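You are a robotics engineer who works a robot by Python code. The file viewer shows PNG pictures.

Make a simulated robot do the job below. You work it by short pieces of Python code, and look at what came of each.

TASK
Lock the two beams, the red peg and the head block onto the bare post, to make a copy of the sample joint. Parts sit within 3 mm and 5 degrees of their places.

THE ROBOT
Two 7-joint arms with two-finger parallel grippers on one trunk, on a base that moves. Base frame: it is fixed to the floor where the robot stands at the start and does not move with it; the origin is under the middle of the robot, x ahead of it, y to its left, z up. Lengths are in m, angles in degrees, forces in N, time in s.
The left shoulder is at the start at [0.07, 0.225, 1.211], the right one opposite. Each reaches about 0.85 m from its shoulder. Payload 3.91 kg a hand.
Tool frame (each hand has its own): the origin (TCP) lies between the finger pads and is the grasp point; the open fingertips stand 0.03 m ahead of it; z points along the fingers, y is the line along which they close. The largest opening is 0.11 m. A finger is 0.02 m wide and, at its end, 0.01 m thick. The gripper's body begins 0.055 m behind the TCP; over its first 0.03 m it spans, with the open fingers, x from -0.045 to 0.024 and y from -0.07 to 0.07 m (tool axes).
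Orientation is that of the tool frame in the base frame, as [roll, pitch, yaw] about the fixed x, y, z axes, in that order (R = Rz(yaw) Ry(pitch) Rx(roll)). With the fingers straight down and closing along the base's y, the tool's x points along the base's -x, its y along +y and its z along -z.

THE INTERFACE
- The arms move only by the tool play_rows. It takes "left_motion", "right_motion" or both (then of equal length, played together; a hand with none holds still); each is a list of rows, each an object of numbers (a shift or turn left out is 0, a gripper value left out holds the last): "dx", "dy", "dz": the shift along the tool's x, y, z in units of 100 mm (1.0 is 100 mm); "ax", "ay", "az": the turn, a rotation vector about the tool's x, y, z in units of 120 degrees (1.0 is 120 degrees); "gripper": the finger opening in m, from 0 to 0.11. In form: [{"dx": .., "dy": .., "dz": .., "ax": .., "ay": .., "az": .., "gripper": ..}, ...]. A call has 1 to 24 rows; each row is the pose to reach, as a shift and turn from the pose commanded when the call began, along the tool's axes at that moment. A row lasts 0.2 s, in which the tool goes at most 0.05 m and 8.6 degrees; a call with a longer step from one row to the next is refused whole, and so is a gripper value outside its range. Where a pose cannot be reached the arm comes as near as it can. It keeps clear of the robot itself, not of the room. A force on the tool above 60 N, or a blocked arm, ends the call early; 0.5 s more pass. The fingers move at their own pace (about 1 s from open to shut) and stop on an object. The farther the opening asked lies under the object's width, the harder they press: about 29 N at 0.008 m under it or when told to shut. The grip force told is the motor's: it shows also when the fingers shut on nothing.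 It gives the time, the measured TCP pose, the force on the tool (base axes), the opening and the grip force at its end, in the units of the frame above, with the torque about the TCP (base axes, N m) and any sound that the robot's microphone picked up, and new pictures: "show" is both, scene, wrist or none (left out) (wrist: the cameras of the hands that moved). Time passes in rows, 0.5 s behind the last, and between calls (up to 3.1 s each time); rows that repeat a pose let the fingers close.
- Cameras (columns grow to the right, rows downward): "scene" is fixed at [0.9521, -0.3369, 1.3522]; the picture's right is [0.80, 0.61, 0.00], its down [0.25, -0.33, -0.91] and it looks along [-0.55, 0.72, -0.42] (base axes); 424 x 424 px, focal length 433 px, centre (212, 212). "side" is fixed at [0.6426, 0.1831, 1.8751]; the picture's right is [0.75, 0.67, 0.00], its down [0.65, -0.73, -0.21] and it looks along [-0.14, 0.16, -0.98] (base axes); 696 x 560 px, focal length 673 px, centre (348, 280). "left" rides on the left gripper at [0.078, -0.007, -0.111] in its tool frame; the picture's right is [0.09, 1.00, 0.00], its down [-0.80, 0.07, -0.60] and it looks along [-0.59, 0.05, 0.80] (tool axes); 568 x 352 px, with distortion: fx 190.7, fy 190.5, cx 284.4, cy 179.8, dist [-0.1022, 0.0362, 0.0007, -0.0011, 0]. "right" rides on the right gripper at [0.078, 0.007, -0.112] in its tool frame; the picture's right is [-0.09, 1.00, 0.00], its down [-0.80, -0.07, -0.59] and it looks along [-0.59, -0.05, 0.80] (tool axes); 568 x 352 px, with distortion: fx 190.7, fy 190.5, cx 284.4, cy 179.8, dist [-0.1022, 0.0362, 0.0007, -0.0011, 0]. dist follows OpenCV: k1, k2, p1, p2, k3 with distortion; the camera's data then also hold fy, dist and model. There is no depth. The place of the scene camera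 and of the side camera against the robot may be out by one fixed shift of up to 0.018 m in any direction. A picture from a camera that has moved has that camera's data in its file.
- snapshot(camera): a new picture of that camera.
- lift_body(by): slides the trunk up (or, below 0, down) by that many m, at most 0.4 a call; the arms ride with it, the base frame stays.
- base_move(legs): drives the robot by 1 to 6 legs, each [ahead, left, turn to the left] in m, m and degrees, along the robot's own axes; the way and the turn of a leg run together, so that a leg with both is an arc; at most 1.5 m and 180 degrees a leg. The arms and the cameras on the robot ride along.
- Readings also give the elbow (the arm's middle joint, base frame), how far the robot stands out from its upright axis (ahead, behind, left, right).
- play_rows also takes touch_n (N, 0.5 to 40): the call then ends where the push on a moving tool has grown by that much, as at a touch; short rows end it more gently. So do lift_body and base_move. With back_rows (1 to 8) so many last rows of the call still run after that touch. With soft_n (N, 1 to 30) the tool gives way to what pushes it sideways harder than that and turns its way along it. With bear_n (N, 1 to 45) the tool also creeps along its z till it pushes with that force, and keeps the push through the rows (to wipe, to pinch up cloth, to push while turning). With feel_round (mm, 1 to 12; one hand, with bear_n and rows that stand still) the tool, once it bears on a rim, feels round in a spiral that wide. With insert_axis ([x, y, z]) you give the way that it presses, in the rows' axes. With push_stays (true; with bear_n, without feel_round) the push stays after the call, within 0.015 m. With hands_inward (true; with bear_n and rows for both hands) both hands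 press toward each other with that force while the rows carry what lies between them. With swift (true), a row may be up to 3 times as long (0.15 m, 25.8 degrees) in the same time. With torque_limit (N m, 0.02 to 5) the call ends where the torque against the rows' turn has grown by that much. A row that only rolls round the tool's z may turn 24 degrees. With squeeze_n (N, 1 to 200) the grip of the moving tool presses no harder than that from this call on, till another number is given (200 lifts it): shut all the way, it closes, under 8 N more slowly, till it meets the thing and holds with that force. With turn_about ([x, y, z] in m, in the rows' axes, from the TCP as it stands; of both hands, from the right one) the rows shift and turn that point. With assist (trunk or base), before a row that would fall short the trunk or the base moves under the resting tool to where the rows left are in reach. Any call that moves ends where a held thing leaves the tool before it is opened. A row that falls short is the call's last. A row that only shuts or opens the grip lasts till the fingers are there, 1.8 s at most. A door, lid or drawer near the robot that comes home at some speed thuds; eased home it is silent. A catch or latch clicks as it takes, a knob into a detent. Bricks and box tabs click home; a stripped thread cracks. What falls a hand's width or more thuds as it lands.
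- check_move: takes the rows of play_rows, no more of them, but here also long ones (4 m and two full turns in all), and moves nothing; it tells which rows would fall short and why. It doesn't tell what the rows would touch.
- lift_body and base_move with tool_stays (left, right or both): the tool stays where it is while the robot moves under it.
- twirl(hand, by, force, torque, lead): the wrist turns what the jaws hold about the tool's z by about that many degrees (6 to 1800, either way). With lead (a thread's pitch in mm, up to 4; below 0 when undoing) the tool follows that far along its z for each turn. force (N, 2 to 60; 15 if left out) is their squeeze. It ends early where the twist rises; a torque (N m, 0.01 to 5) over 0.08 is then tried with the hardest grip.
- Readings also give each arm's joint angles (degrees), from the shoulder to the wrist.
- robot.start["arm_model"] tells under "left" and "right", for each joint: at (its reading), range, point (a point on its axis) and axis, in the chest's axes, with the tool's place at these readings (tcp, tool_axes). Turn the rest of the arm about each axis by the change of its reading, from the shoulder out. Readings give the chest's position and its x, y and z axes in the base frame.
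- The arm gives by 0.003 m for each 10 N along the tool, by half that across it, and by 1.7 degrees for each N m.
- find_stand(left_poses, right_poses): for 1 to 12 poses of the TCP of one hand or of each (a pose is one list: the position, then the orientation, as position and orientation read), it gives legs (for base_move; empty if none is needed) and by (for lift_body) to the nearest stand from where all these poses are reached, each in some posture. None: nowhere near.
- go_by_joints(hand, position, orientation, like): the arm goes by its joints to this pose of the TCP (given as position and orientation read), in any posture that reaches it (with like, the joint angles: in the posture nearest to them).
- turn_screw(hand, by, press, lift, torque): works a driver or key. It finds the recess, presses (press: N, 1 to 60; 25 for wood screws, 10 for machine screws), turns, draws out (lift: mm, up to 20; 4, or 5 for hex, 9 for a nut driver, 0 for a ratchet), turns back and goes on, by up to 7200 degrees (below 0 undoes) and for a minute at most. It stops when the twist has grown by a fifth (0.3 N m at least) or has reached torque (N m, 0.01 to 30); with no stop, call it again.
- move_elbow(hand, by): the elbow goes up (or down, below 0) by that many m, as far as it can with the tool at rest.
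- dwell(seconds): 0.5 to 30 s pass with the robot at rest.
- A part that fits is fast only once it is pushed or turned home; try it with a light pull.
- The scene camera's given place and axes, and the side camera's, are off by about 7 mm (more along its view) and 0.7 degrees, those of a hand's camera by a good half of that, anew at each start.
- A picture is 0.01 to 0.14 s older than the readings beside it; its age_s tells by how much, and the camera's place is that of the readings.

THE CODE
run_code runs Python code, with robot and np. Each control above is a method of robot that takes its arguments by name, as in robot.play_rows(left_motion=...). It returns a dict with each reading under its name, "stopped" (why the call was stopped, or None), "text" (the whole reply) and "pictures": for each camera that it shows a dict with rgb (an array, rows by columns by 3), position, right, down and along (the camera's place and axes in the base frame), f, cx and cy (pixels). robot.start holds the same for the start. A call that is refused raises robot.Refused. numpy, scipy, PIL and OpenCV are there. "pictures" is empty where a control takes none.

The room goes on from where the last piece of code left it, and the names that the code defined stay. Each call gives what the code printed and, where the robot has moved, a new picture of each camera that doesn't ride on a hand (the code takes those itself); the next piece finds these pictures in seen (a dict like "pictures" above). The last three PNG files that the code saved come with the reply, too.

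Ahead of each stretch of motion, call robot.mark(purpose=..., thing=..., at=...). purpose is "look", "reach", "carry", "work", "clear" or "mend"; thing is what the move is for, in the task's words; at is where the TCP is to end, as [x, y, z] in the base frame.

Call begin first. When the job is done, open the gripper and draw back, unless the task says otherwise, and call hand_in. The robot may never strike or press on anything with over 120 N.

Request:
begin()

```text
The code runs in /workdir/runs/start0.
time: 0.0
left_position: [0.423, 0.4349, 1.2237]
left_orientation: [-179.8, -0.1, -180.0]
left_ft_force: [0.1, -0.1, -0.3]
left_ft_torque: [-0.02, 0.01, 0.02]
left_grip_width: 0.11
left_grasp_force: 0.1
left_joint angles: [-7.3, 146.4, 6.9, 89.9, -83.8, 55.6, 100.8]
left_elbow: [0.1233, 0.3882, 1.4585]
right_position: [0.3063, 0.0327, 1.1401]
right_orientation: [-179.8, 0.0, 180.0]
right_ft_force: [0.3, 0.1, -0.7]
right_ft_torque: [0.0, -0.03, 0.03]
right_grip_width: 0.1099
right_grasp_force: 0.0
right_joint angles: [140.1, 11.8, -95.8, 115.7, -69.6, 45.6, -160.1]
right_elbow: [0.2603, -0.2663, 1.4412]
trunk travel left (down, up): [-0.706, 0.234]
robot x, y, heading: [0.0004, -0.0027, 0.3]
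stands out: [0.468, 0.265, 0.505, 0.327]
chest position: [0.0043, 0.0011, 1.2111]
chest axes: [[1.0, 0.0, -0.0031], [0.0, 1.0, -0.0016], [0.0031, 0.0016, 1.0]]
at 0 s; pictures: scene, side
```

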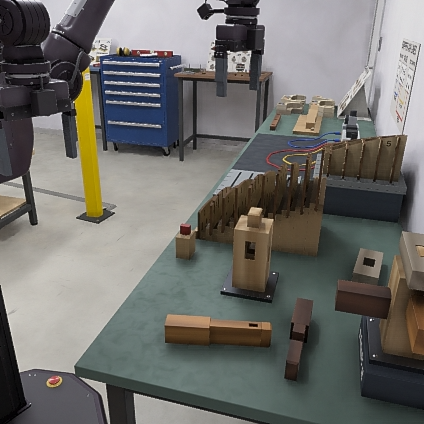

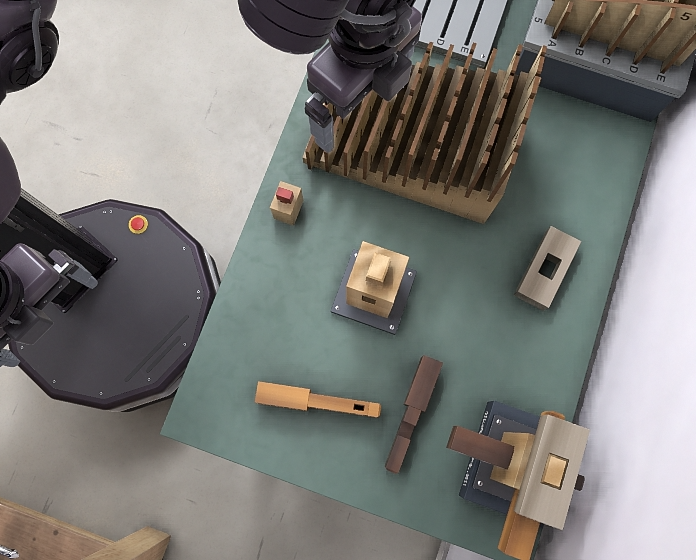

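```python
from PIL import Image
import cv2
print(robot.start.keys())
P=robot.start['pictures']
for k,v in P.items():
    print(k,{a:b for a,b in v.items() if a!='rgb'})
def crop(p,box,s,name):
    im=Image.fromarray(p['rgb']).crop(box)
    im=im.resize((int(im.width*s),int(im.height*s)),Image.LANCZOS); im.save(name)
crop(P['side'],(230,160,630,560),3,'a.png')
crop(P['scene'],(144,170,424,424),4,'b.png')
l=robot.snapshot(camera='left'); r=robot.snapshot(camera='right')
print(l['text'])
Image.fromarray(np.vstack([l['pictures']['left']['rgb'],r['pictures']['right']['rgb']])).resize((1136,1408),Image.LANCZOS).save('c.png')
print(robot.start['arm_model'])
```

```text
dict_keys(['stopped', 'text', 'time', 'left_position', 'left_orientation', 'left_ft_force', 'left_ft_torque', 'left_grip_width', 'left_grasp_force', 'left_joint angles', 'left_elbow', 'right_position', 'right_orientation', 'right_ft_force', 'right_ft_torque', 'right_grip_width', 'right_grasp_force', 'right_joint angles', 'right_elbow', 'trunk travel left (down, up)', 'robot x, y, heading', 'stands out', 'chest position', 'chest axes', 'pictures', 'arm_model'])
scene {'position': array([ 0.9521, -0.3369,  1.3522]), 'right': array([0.7951, 0.6065, 0.    ]), 'down': array([ 0.2531, -0.3318, -0.9087]), 'along': array([-0.5511,  0.7226, -0.4174]), 'f': 432.7, 'cx': 212.0, 'cy': 212.0, 'age_s': 0.025}
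right {'position': array([0.2296, 0.0402, 1.2513]), 'right': array([ 0.0881,  0.9961, -0.0029]), 'down': array([ 0.8015, -0.0692,  0.594 ]), 'along': array([ 0.5915, -0.0546, -0.8044]), 'f': 190.7, 'cx': 284.4, 'cy': 179.8, 'fy': 190.5, 'dist': array([-0.1022,  0.0362,  0.0007, -0.0011,  0.    ]), 'model': 'radial', 'age_s': 0.038}
left {'position': array([0.3435, 0.4284, 1.3348]), 'right': array([-0.0876,  0.9961, -0.0011]), 'down': array([0.8007, 0.0711, 0.5949]), 'along': array([ 0.5927,  0.0512, -0.8038]), 'f': 190.7, 'cx': 284.4, 'cy': 179.8, 'fy': 190.5, 'dist': array([-0.1022,  0.0362,  0.0007, -0.0011,  0.    ]), 'model': 'radial', 'age_s': 0.036}
side {'position': array([0.6426, 0.1831, 1.8751]), 'right': array([0.7454, 0.6666, 0.    ]), 'down': array([ 0.6514, -0.7284, -0.2123]), 'along': array([-0.1415,  0.1582, -0.9772]), 'f': 672.6, 'cx': 348.0, 'cy': 280.0, 'age_s': 0.023}
taken
{'left': {'at': [-7.27, 146.38, 6.88, 89.9, -83.84, 55.64, 100.76], 'range': [[-66.0, 170.0], [-23.0, 147.0], [-147.0, 147.0], [2.0, 144.0], [-84.0, 84.0], [-115.0, 115.0], [-172.0, 172.0]], 'point': [[0.0662, 0.153, 0.0007], [0.0662, 0.223, 0.0008], [0.0755, 0.2727, 0.0752], [0.1169, 0.3867, 0.2478], [0.4021, 0.3696, 0.2485], [0.4139, 0.4306, 0.2064], [0.4142, 0.4307, 0.1514]], 'axis': [[0.0, -1.0, -0.0016], [0.9924, 0.0002, -0.1235], [-0.1028, -0.5523, -0.8273], [0.051, 0.8277, -0.5589], [-0.1011, -0.5525, -0.8274], [-0.9824, 0.1869, -0.0047], [-0.0052, -0.0023, 1.0]], 'slides': [False, False, False, False, False, False, False], 'tcp': [0.4149, 0.431, 0.0164], 'tool_axes': [[-1.0, 0.0001, -0.0052], [0.0001, 1.0, 0.0023], [0.0052, 0.0023, -1.0]]}, 'right': {'at': [140.13, 11.8, -95.83, 115.72, -69.58, 45.63, -160.07], 'range': [[-66.0, 170.0], [-23.0, 147.0], [-147.0, 147.0], [2.0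, 144.0], [-84.0, 84.0], [-115.0, 115.0], [-172.0, 172.0]], 'point': [[0.0662, -0.157, 0.0001], [0.0662, -0.227, 0.0], [0.1225, -0.2455, 0.0678], [0.2579, -0.2692, 0.2278], [0.2471, 0.0109, 0.173], [0.2978, 0.0293, 0.1208], [0.2981, 0.0294, 0.0658]], 'axis': [[0.0, -1.0, -0.0016], [0.7695, 0.001, -0.6386], [0.6251, -0.2058, 0.7529], [-0.7523, 0.0984, 0.6514], [0.6535, 0.2372, 0.7188], [-0.341, 0.9401, -0.0002], [0.0054, 0.0018, -1.0]], 'slides': [False, False, False, False, False, False, False], 'tcp': [0.2988, 0.0297, -0.0692], 'tool_axes': [[-1.0, -0.0001, -0.0054], [-0.0001, 1.0, 0.0018], [0.0054, 0.0018, -1.0]]}}
at 0 s; pictures: a.png, b.png, c.png
```

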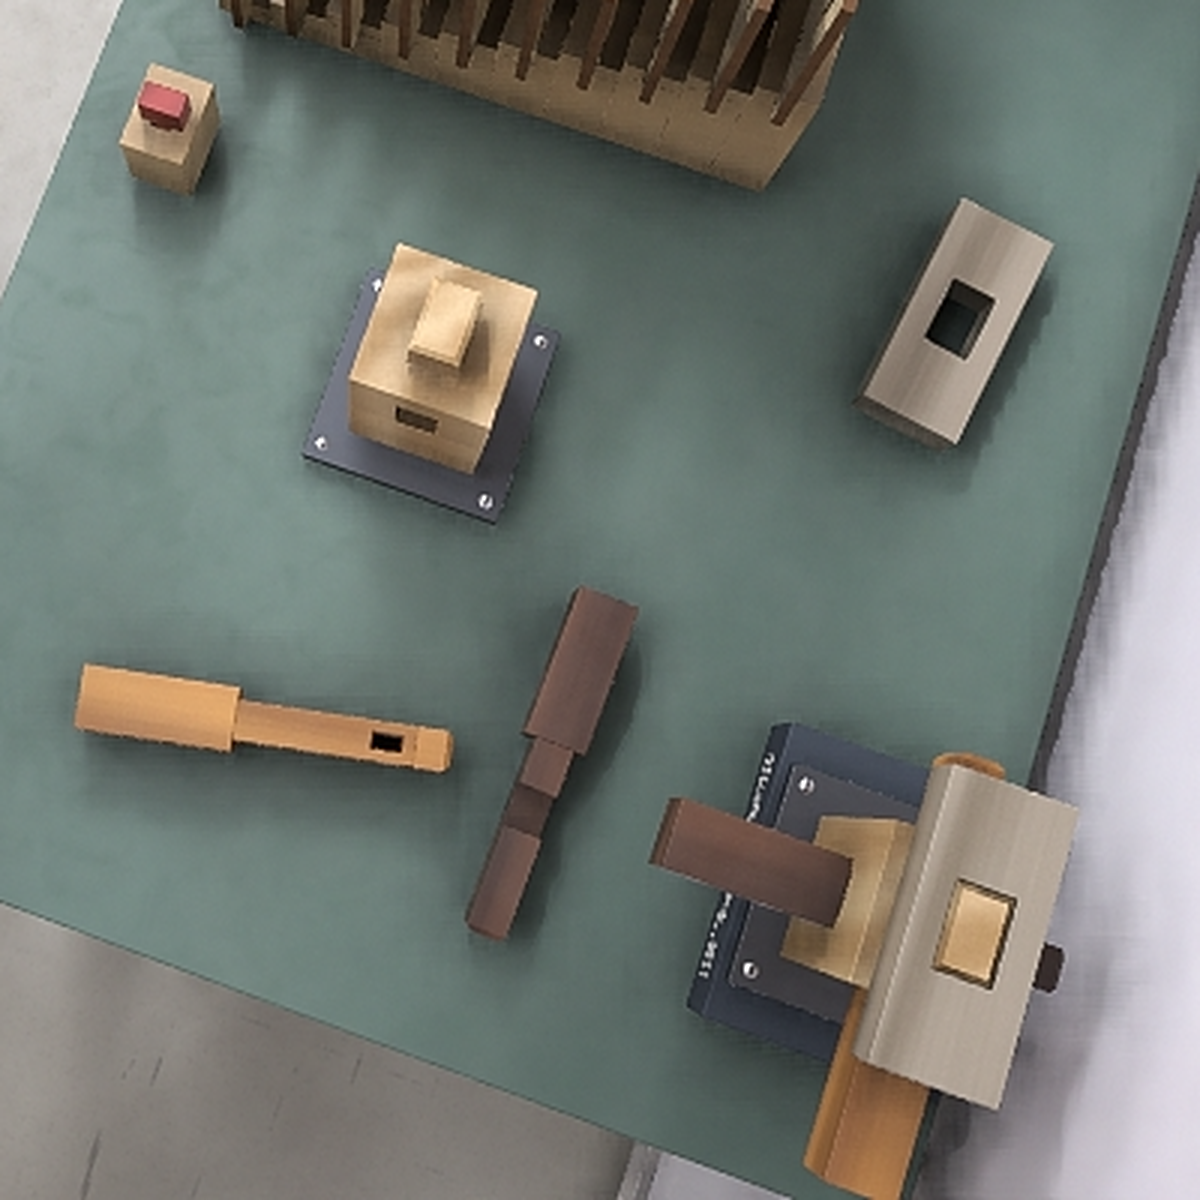

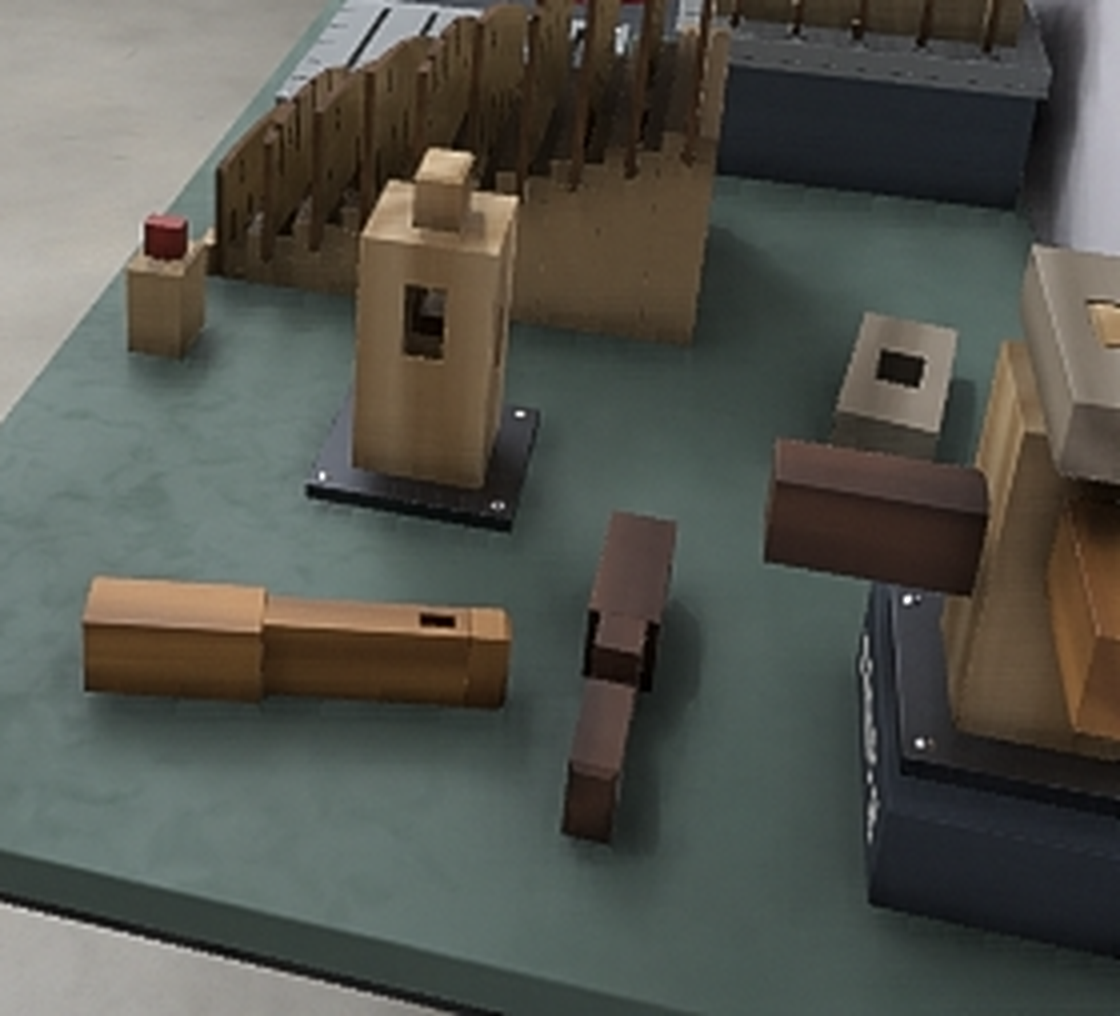

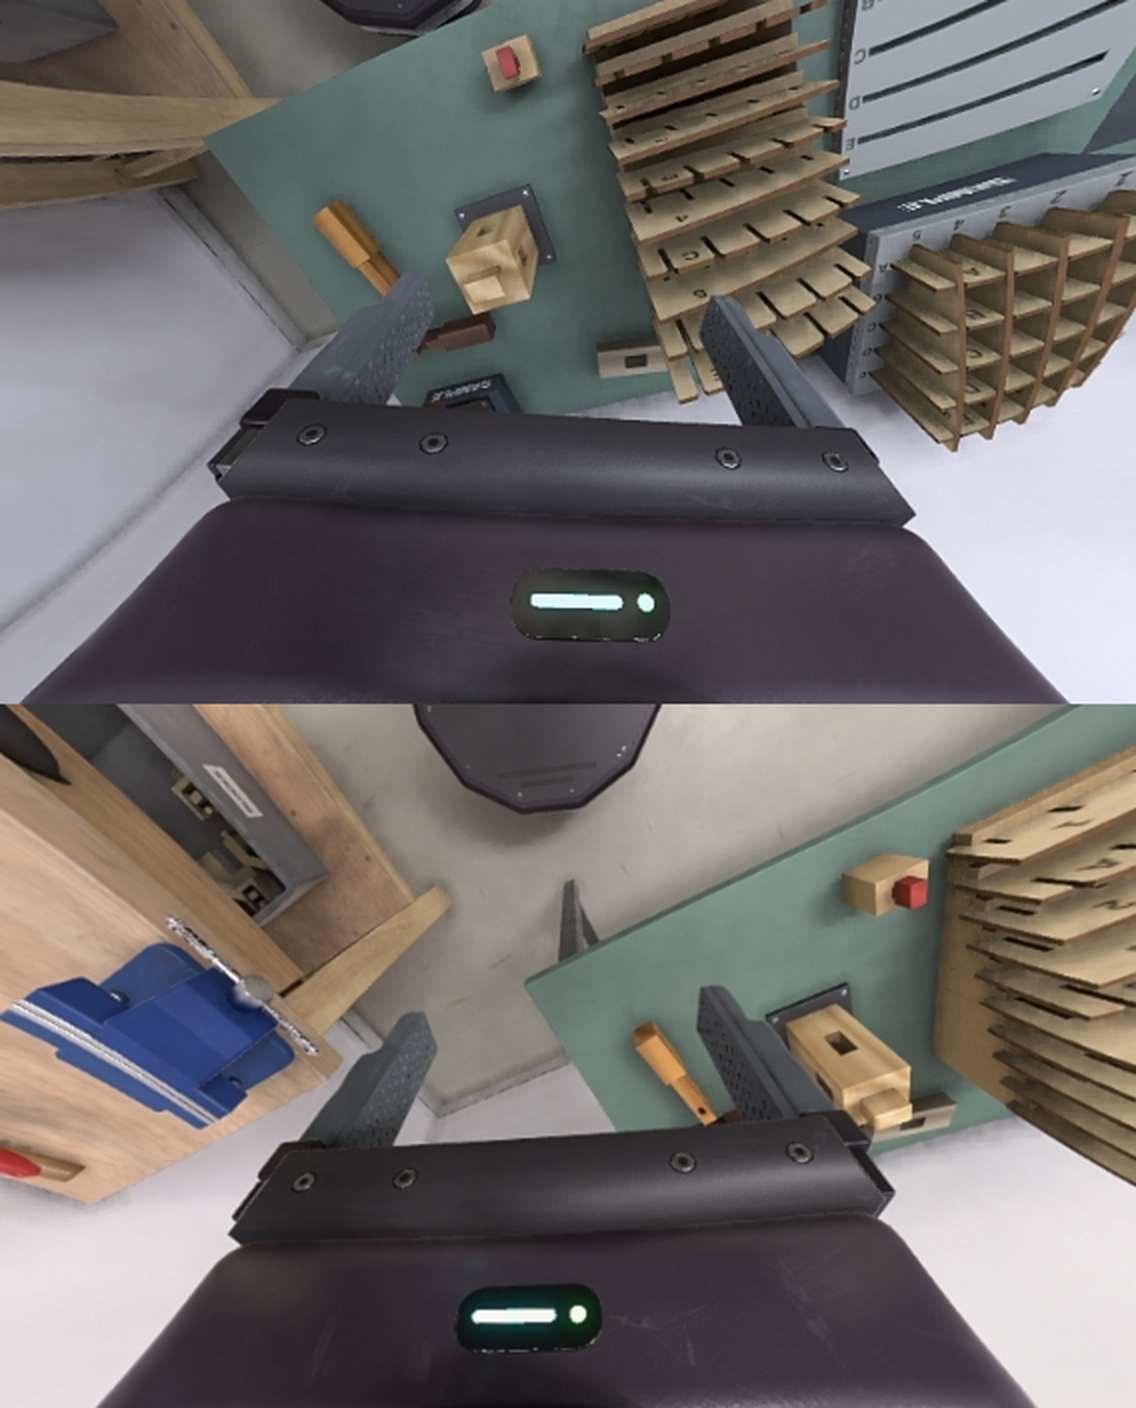

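```python
def snap(cam,n=6):
    ps=[robot.snapshot(camera=cam)['pictures'][cam] for i in range(n)]
    p=dict(ps[-1]); p['rgb']=np.clip(np.mean([q['rgb'].astype(float) for q in ps],0)+0.5,0,255).astype(np.uint8)
    return p
S0={c:snap(c,10) for c in ['scene','side','left','right']}
from PIL import ImageDraw
def crop(p,box,s,name=None,gamma=1.0,grid=10,pts=None,lines=None):
    a=p['rgb']
    if gamma!=1: a=(255*(a/255.)**gamma).astype(np.uint8)
    im=Image.fromarray(a).crop(box)
    im=im.resize((int(im.width*s),int(im.height*s)),Image.BICUBIC)
    d=ImageDraw.Draw(im)
    if grid:
        for x in range((box[0]//grid+1)*grid,box[2],grid):
            X=(x-box[0])*s; d.line([(X,0),(X,8)],fill=(255,255,0)); d.text((X+2,8),str(x),fill=(255,255,0))
        for y in range((box[1]//grid+1)*grid,box[3],grid):
            Y=(y-box[1])*s; d.line([(0,Y),(8,Y)],fill=(255,255,0)); d.text((10,Y-5),str(y),fill=(255,255,0))
    if lines is not None:
        for L in lines:
            d.line([((u-box[0])*s,(v-box[1])*s) for u,v in L],fill=(0,255,255),width=1)
    if pts is not None:
        for u,v in pts:
            X,Y=(u-box[0])*s,(v-box[1])*s; d.ellipse([X-2,Y-2,X+2,Y+2],outline=(255,0,255))
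    if name: im.save(name)
    return im
crop(S0['side'],(435,390,605,560),7,'a.png',0.8)
crop(S0['scene'],(324,220,424,410),7,'b.png',0.6)
crop(S0['scene'],(165,195,295,310),9,'c.png',0.7)
```

```text
at 0 s; pictures: a.png, b.png, c.png
```

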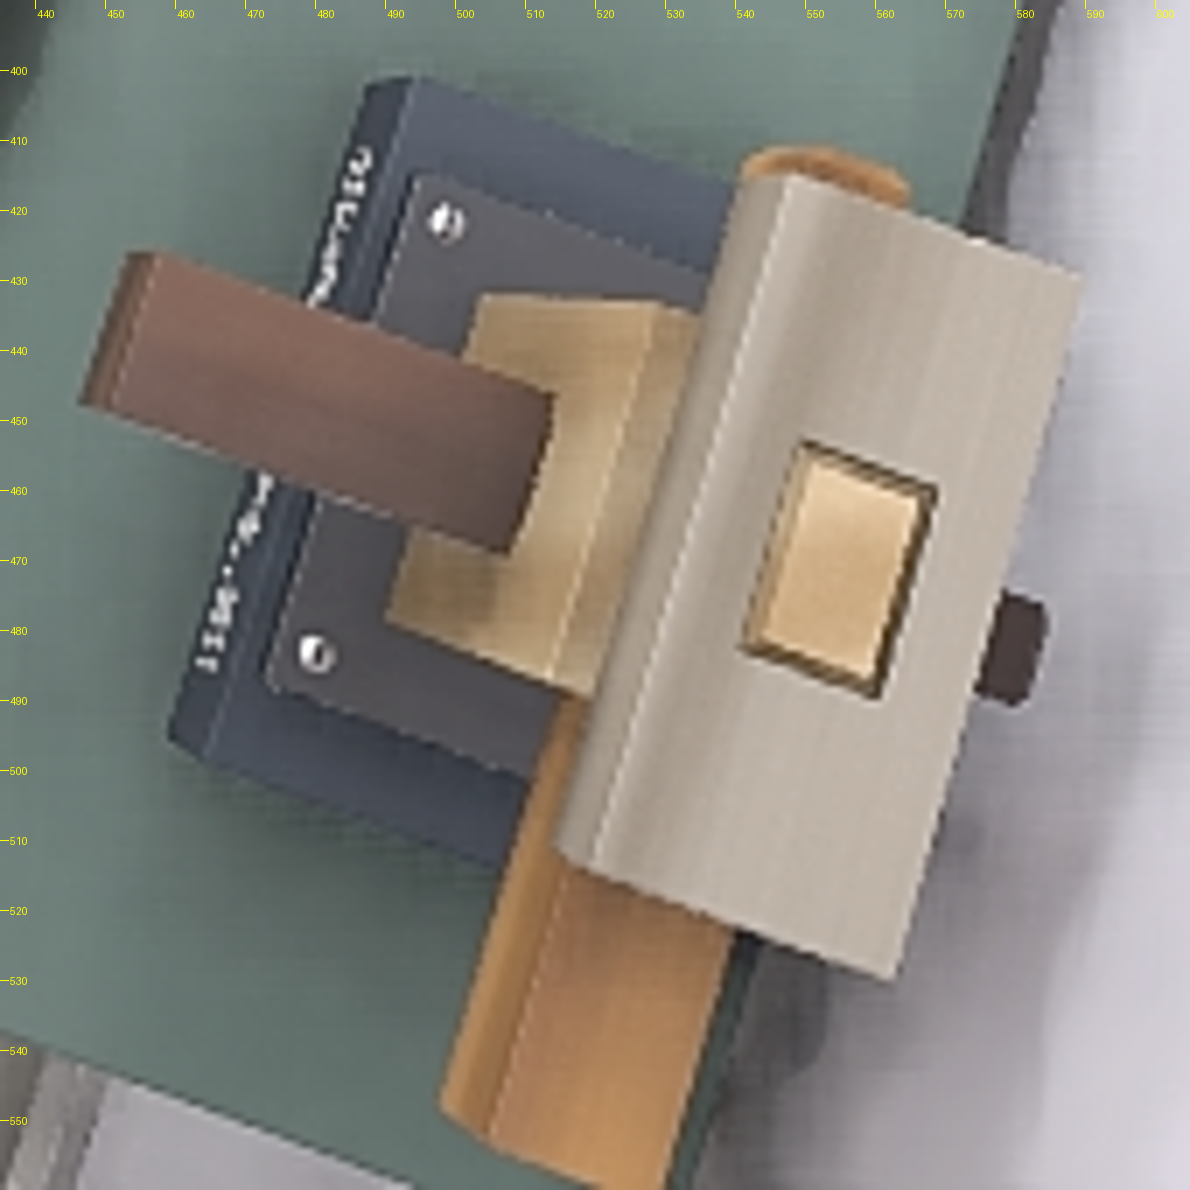

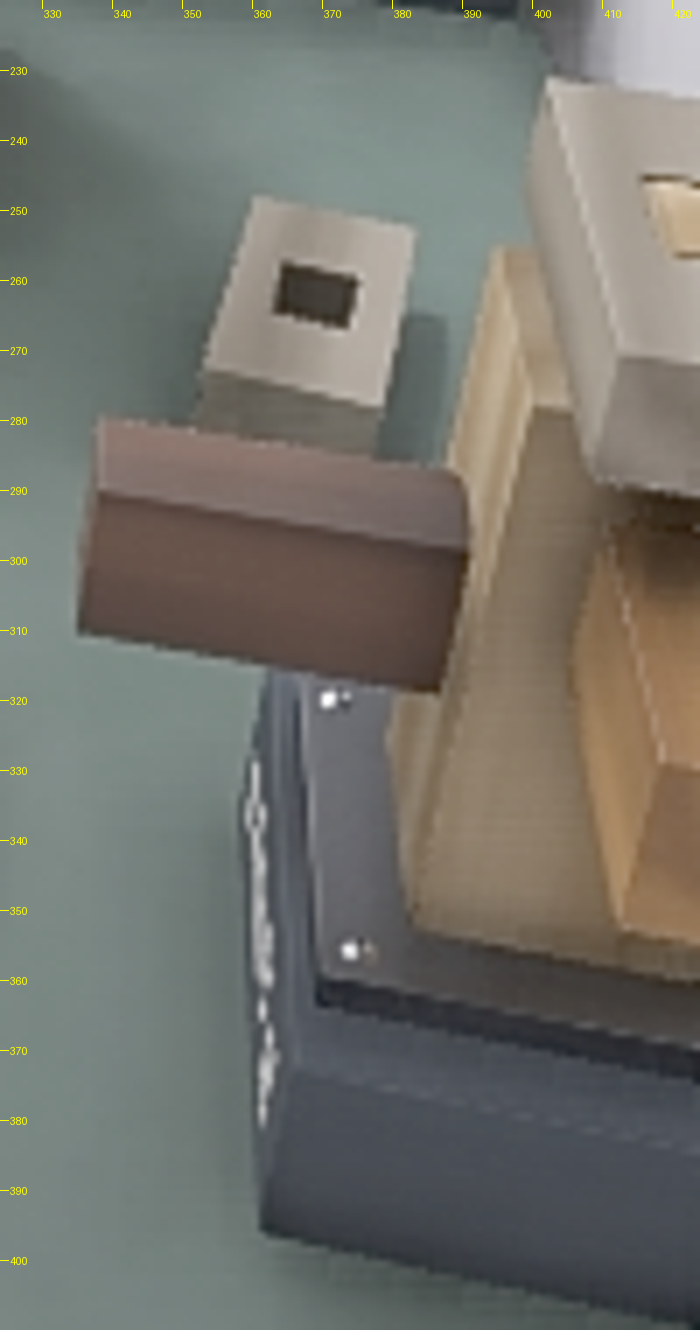

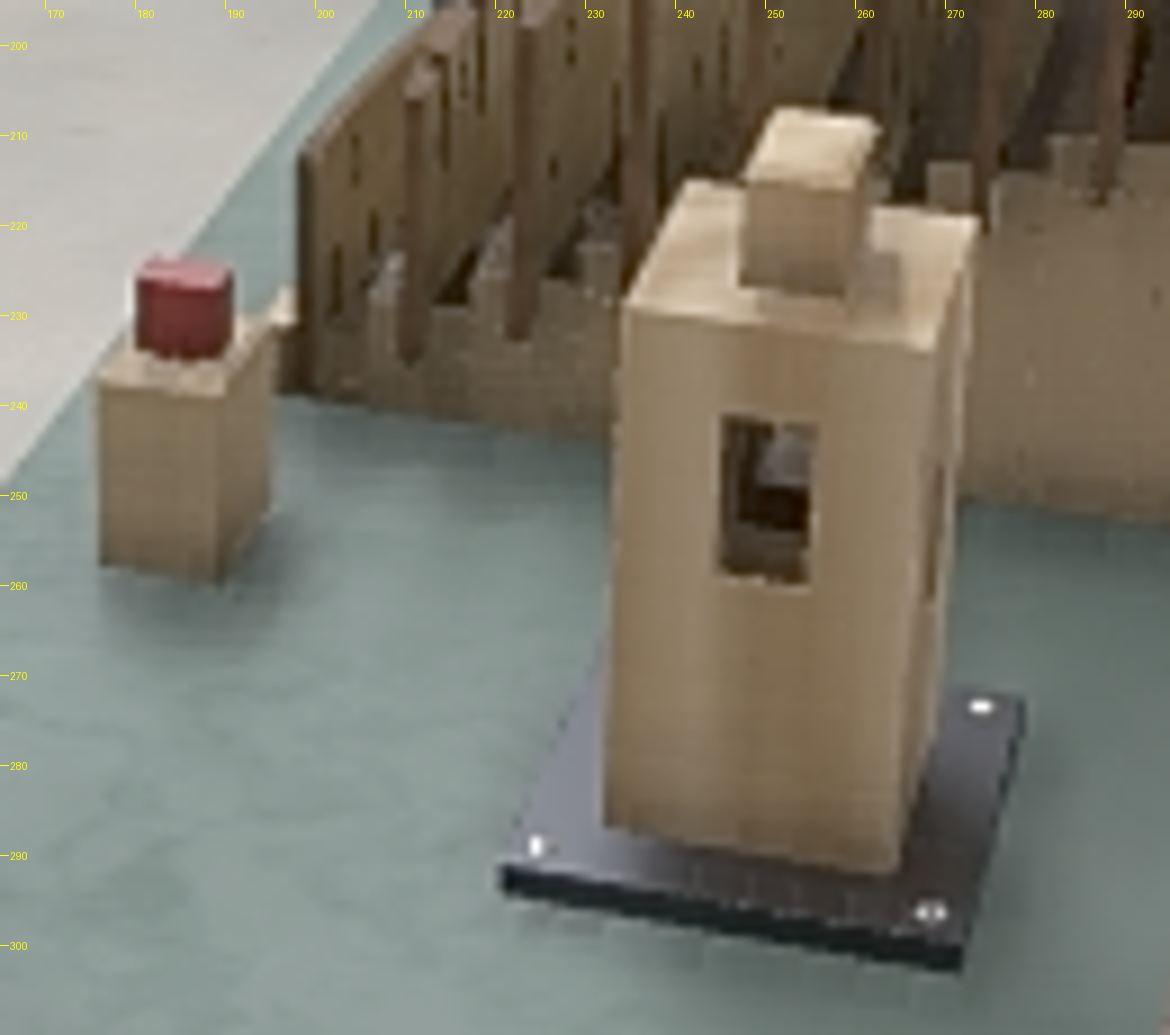

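```python
crop(S0['side'],(260,170,430,340),7,'a.png',0.9)
crop(S0['side'],(245,345,455,485),6,'b.png',0.7)
crop(S0['scene'],(155,285,325,390),7,'c.png',0.6)
```

```text
at 0 s; pictures: a.png, b.png, c.png
```

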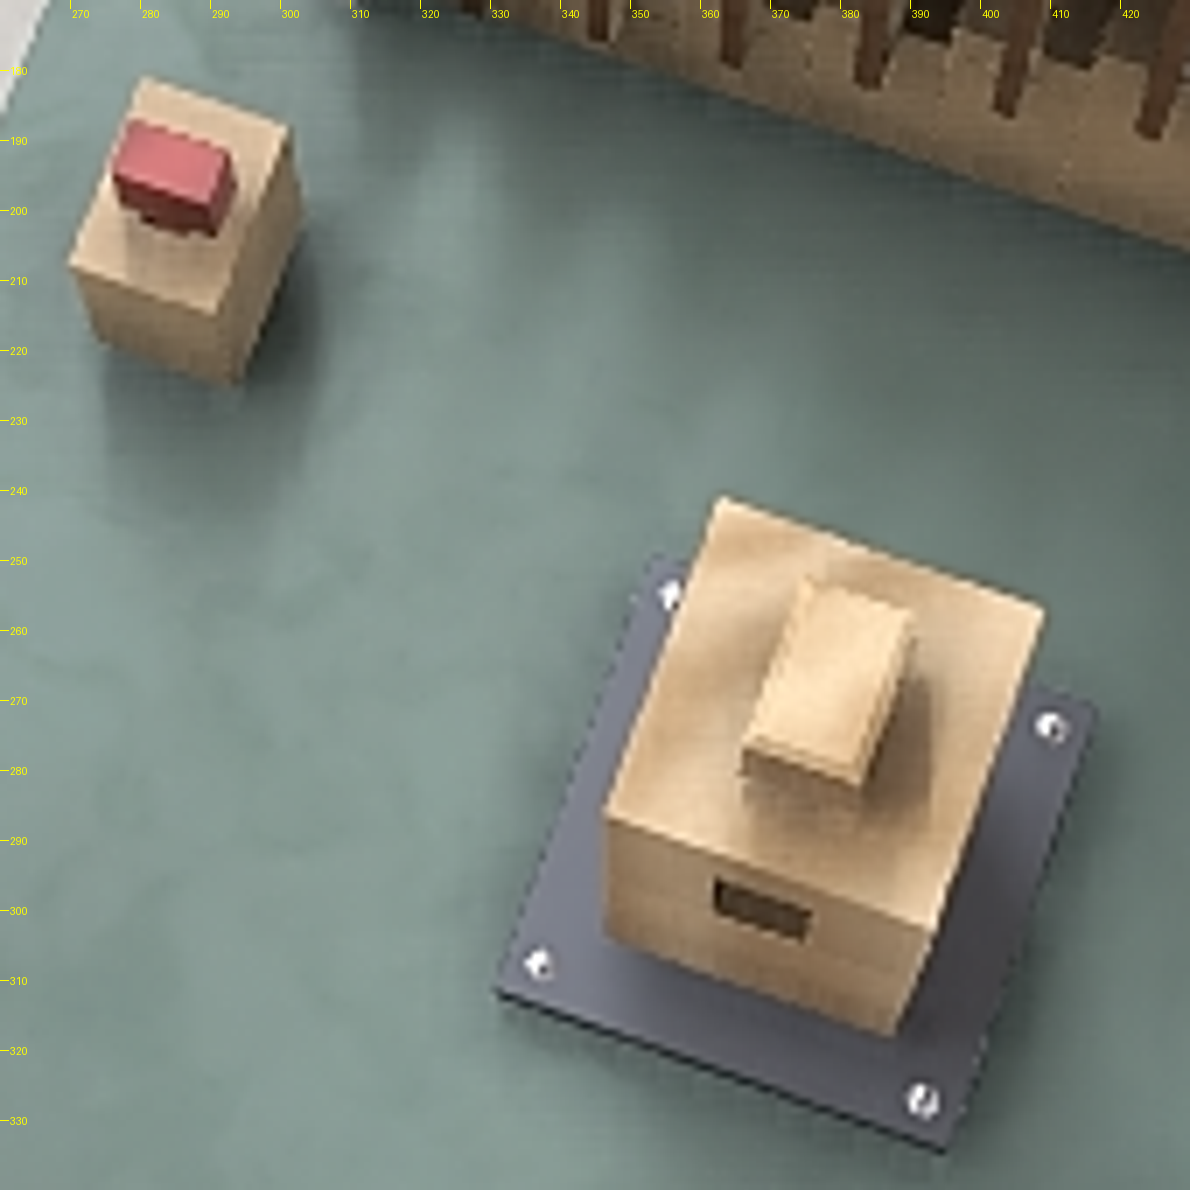

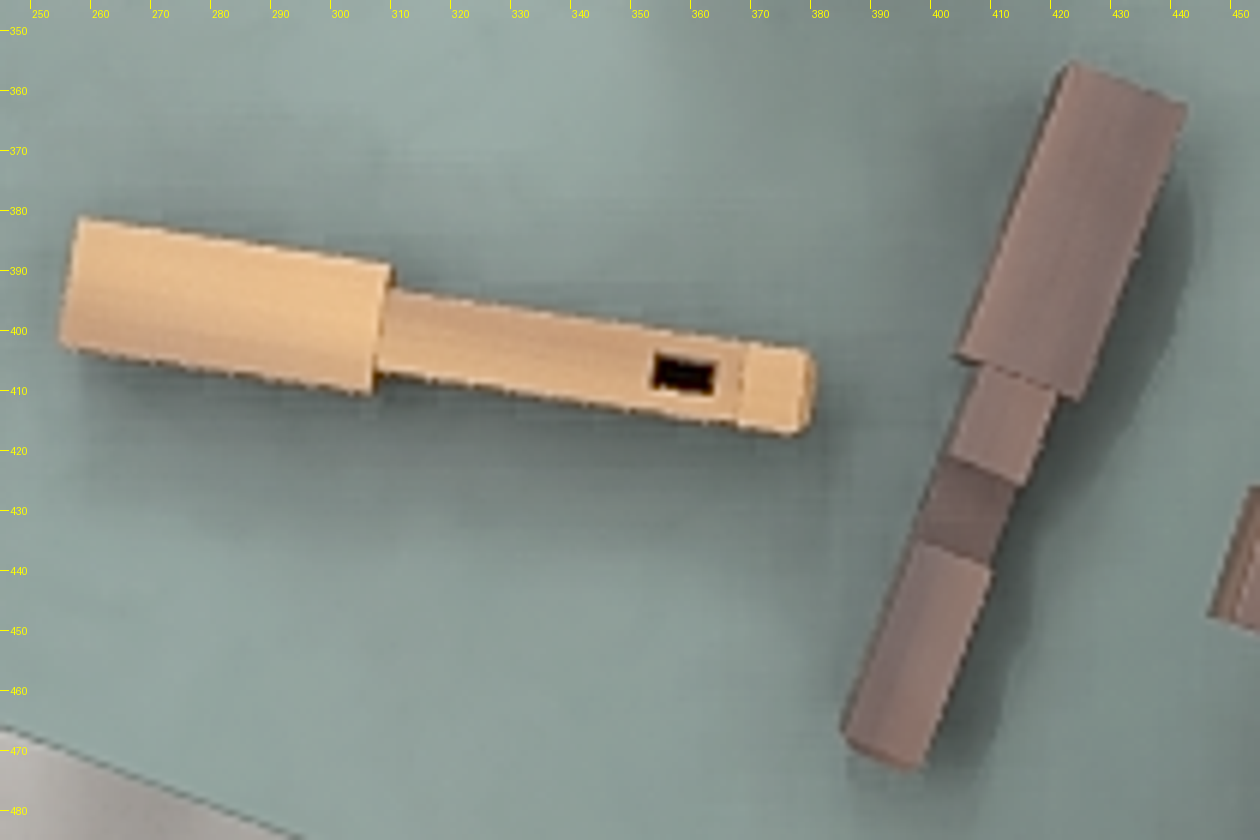

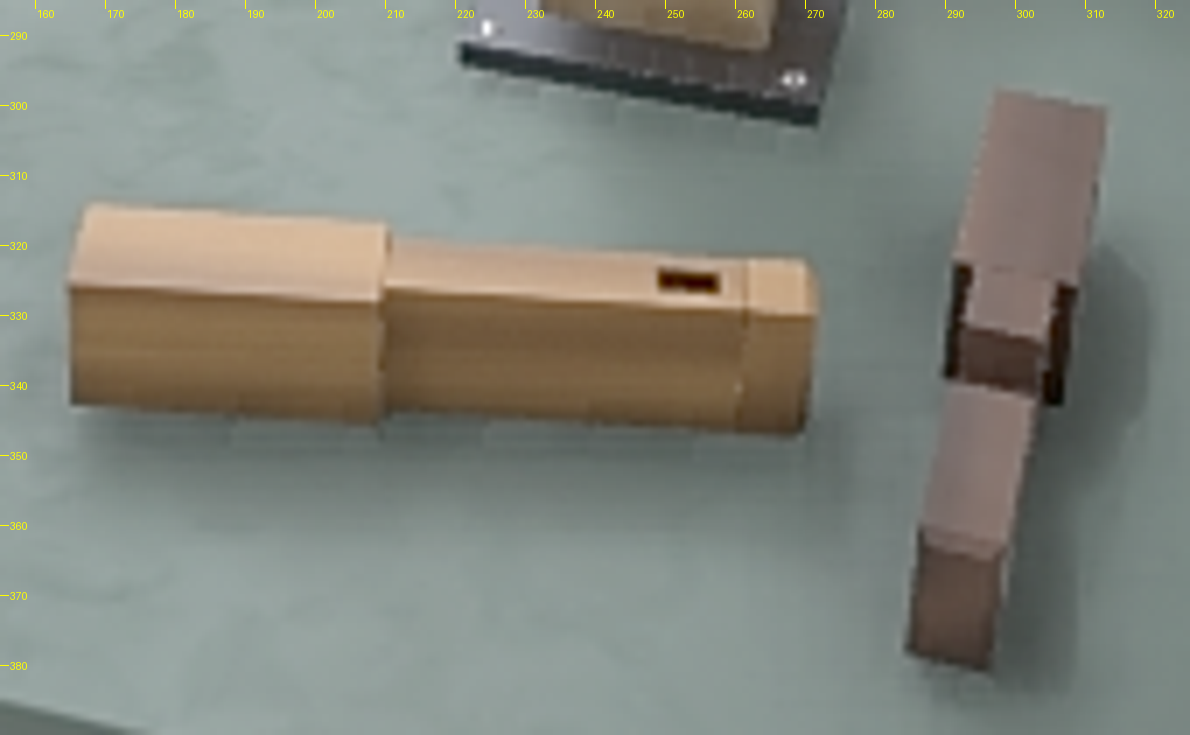

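```python
crop(S0['left'],(145,5,345,205),6,'a.png',0.9)
crop(S0['right'],(305,60,495,230),6,'b.png',0.8)
crop(S0['side'],(500,215,600,320),10,'c.png',0.7)
```

```text
at 0 s; pictures: a.png, b.png, c.png
```

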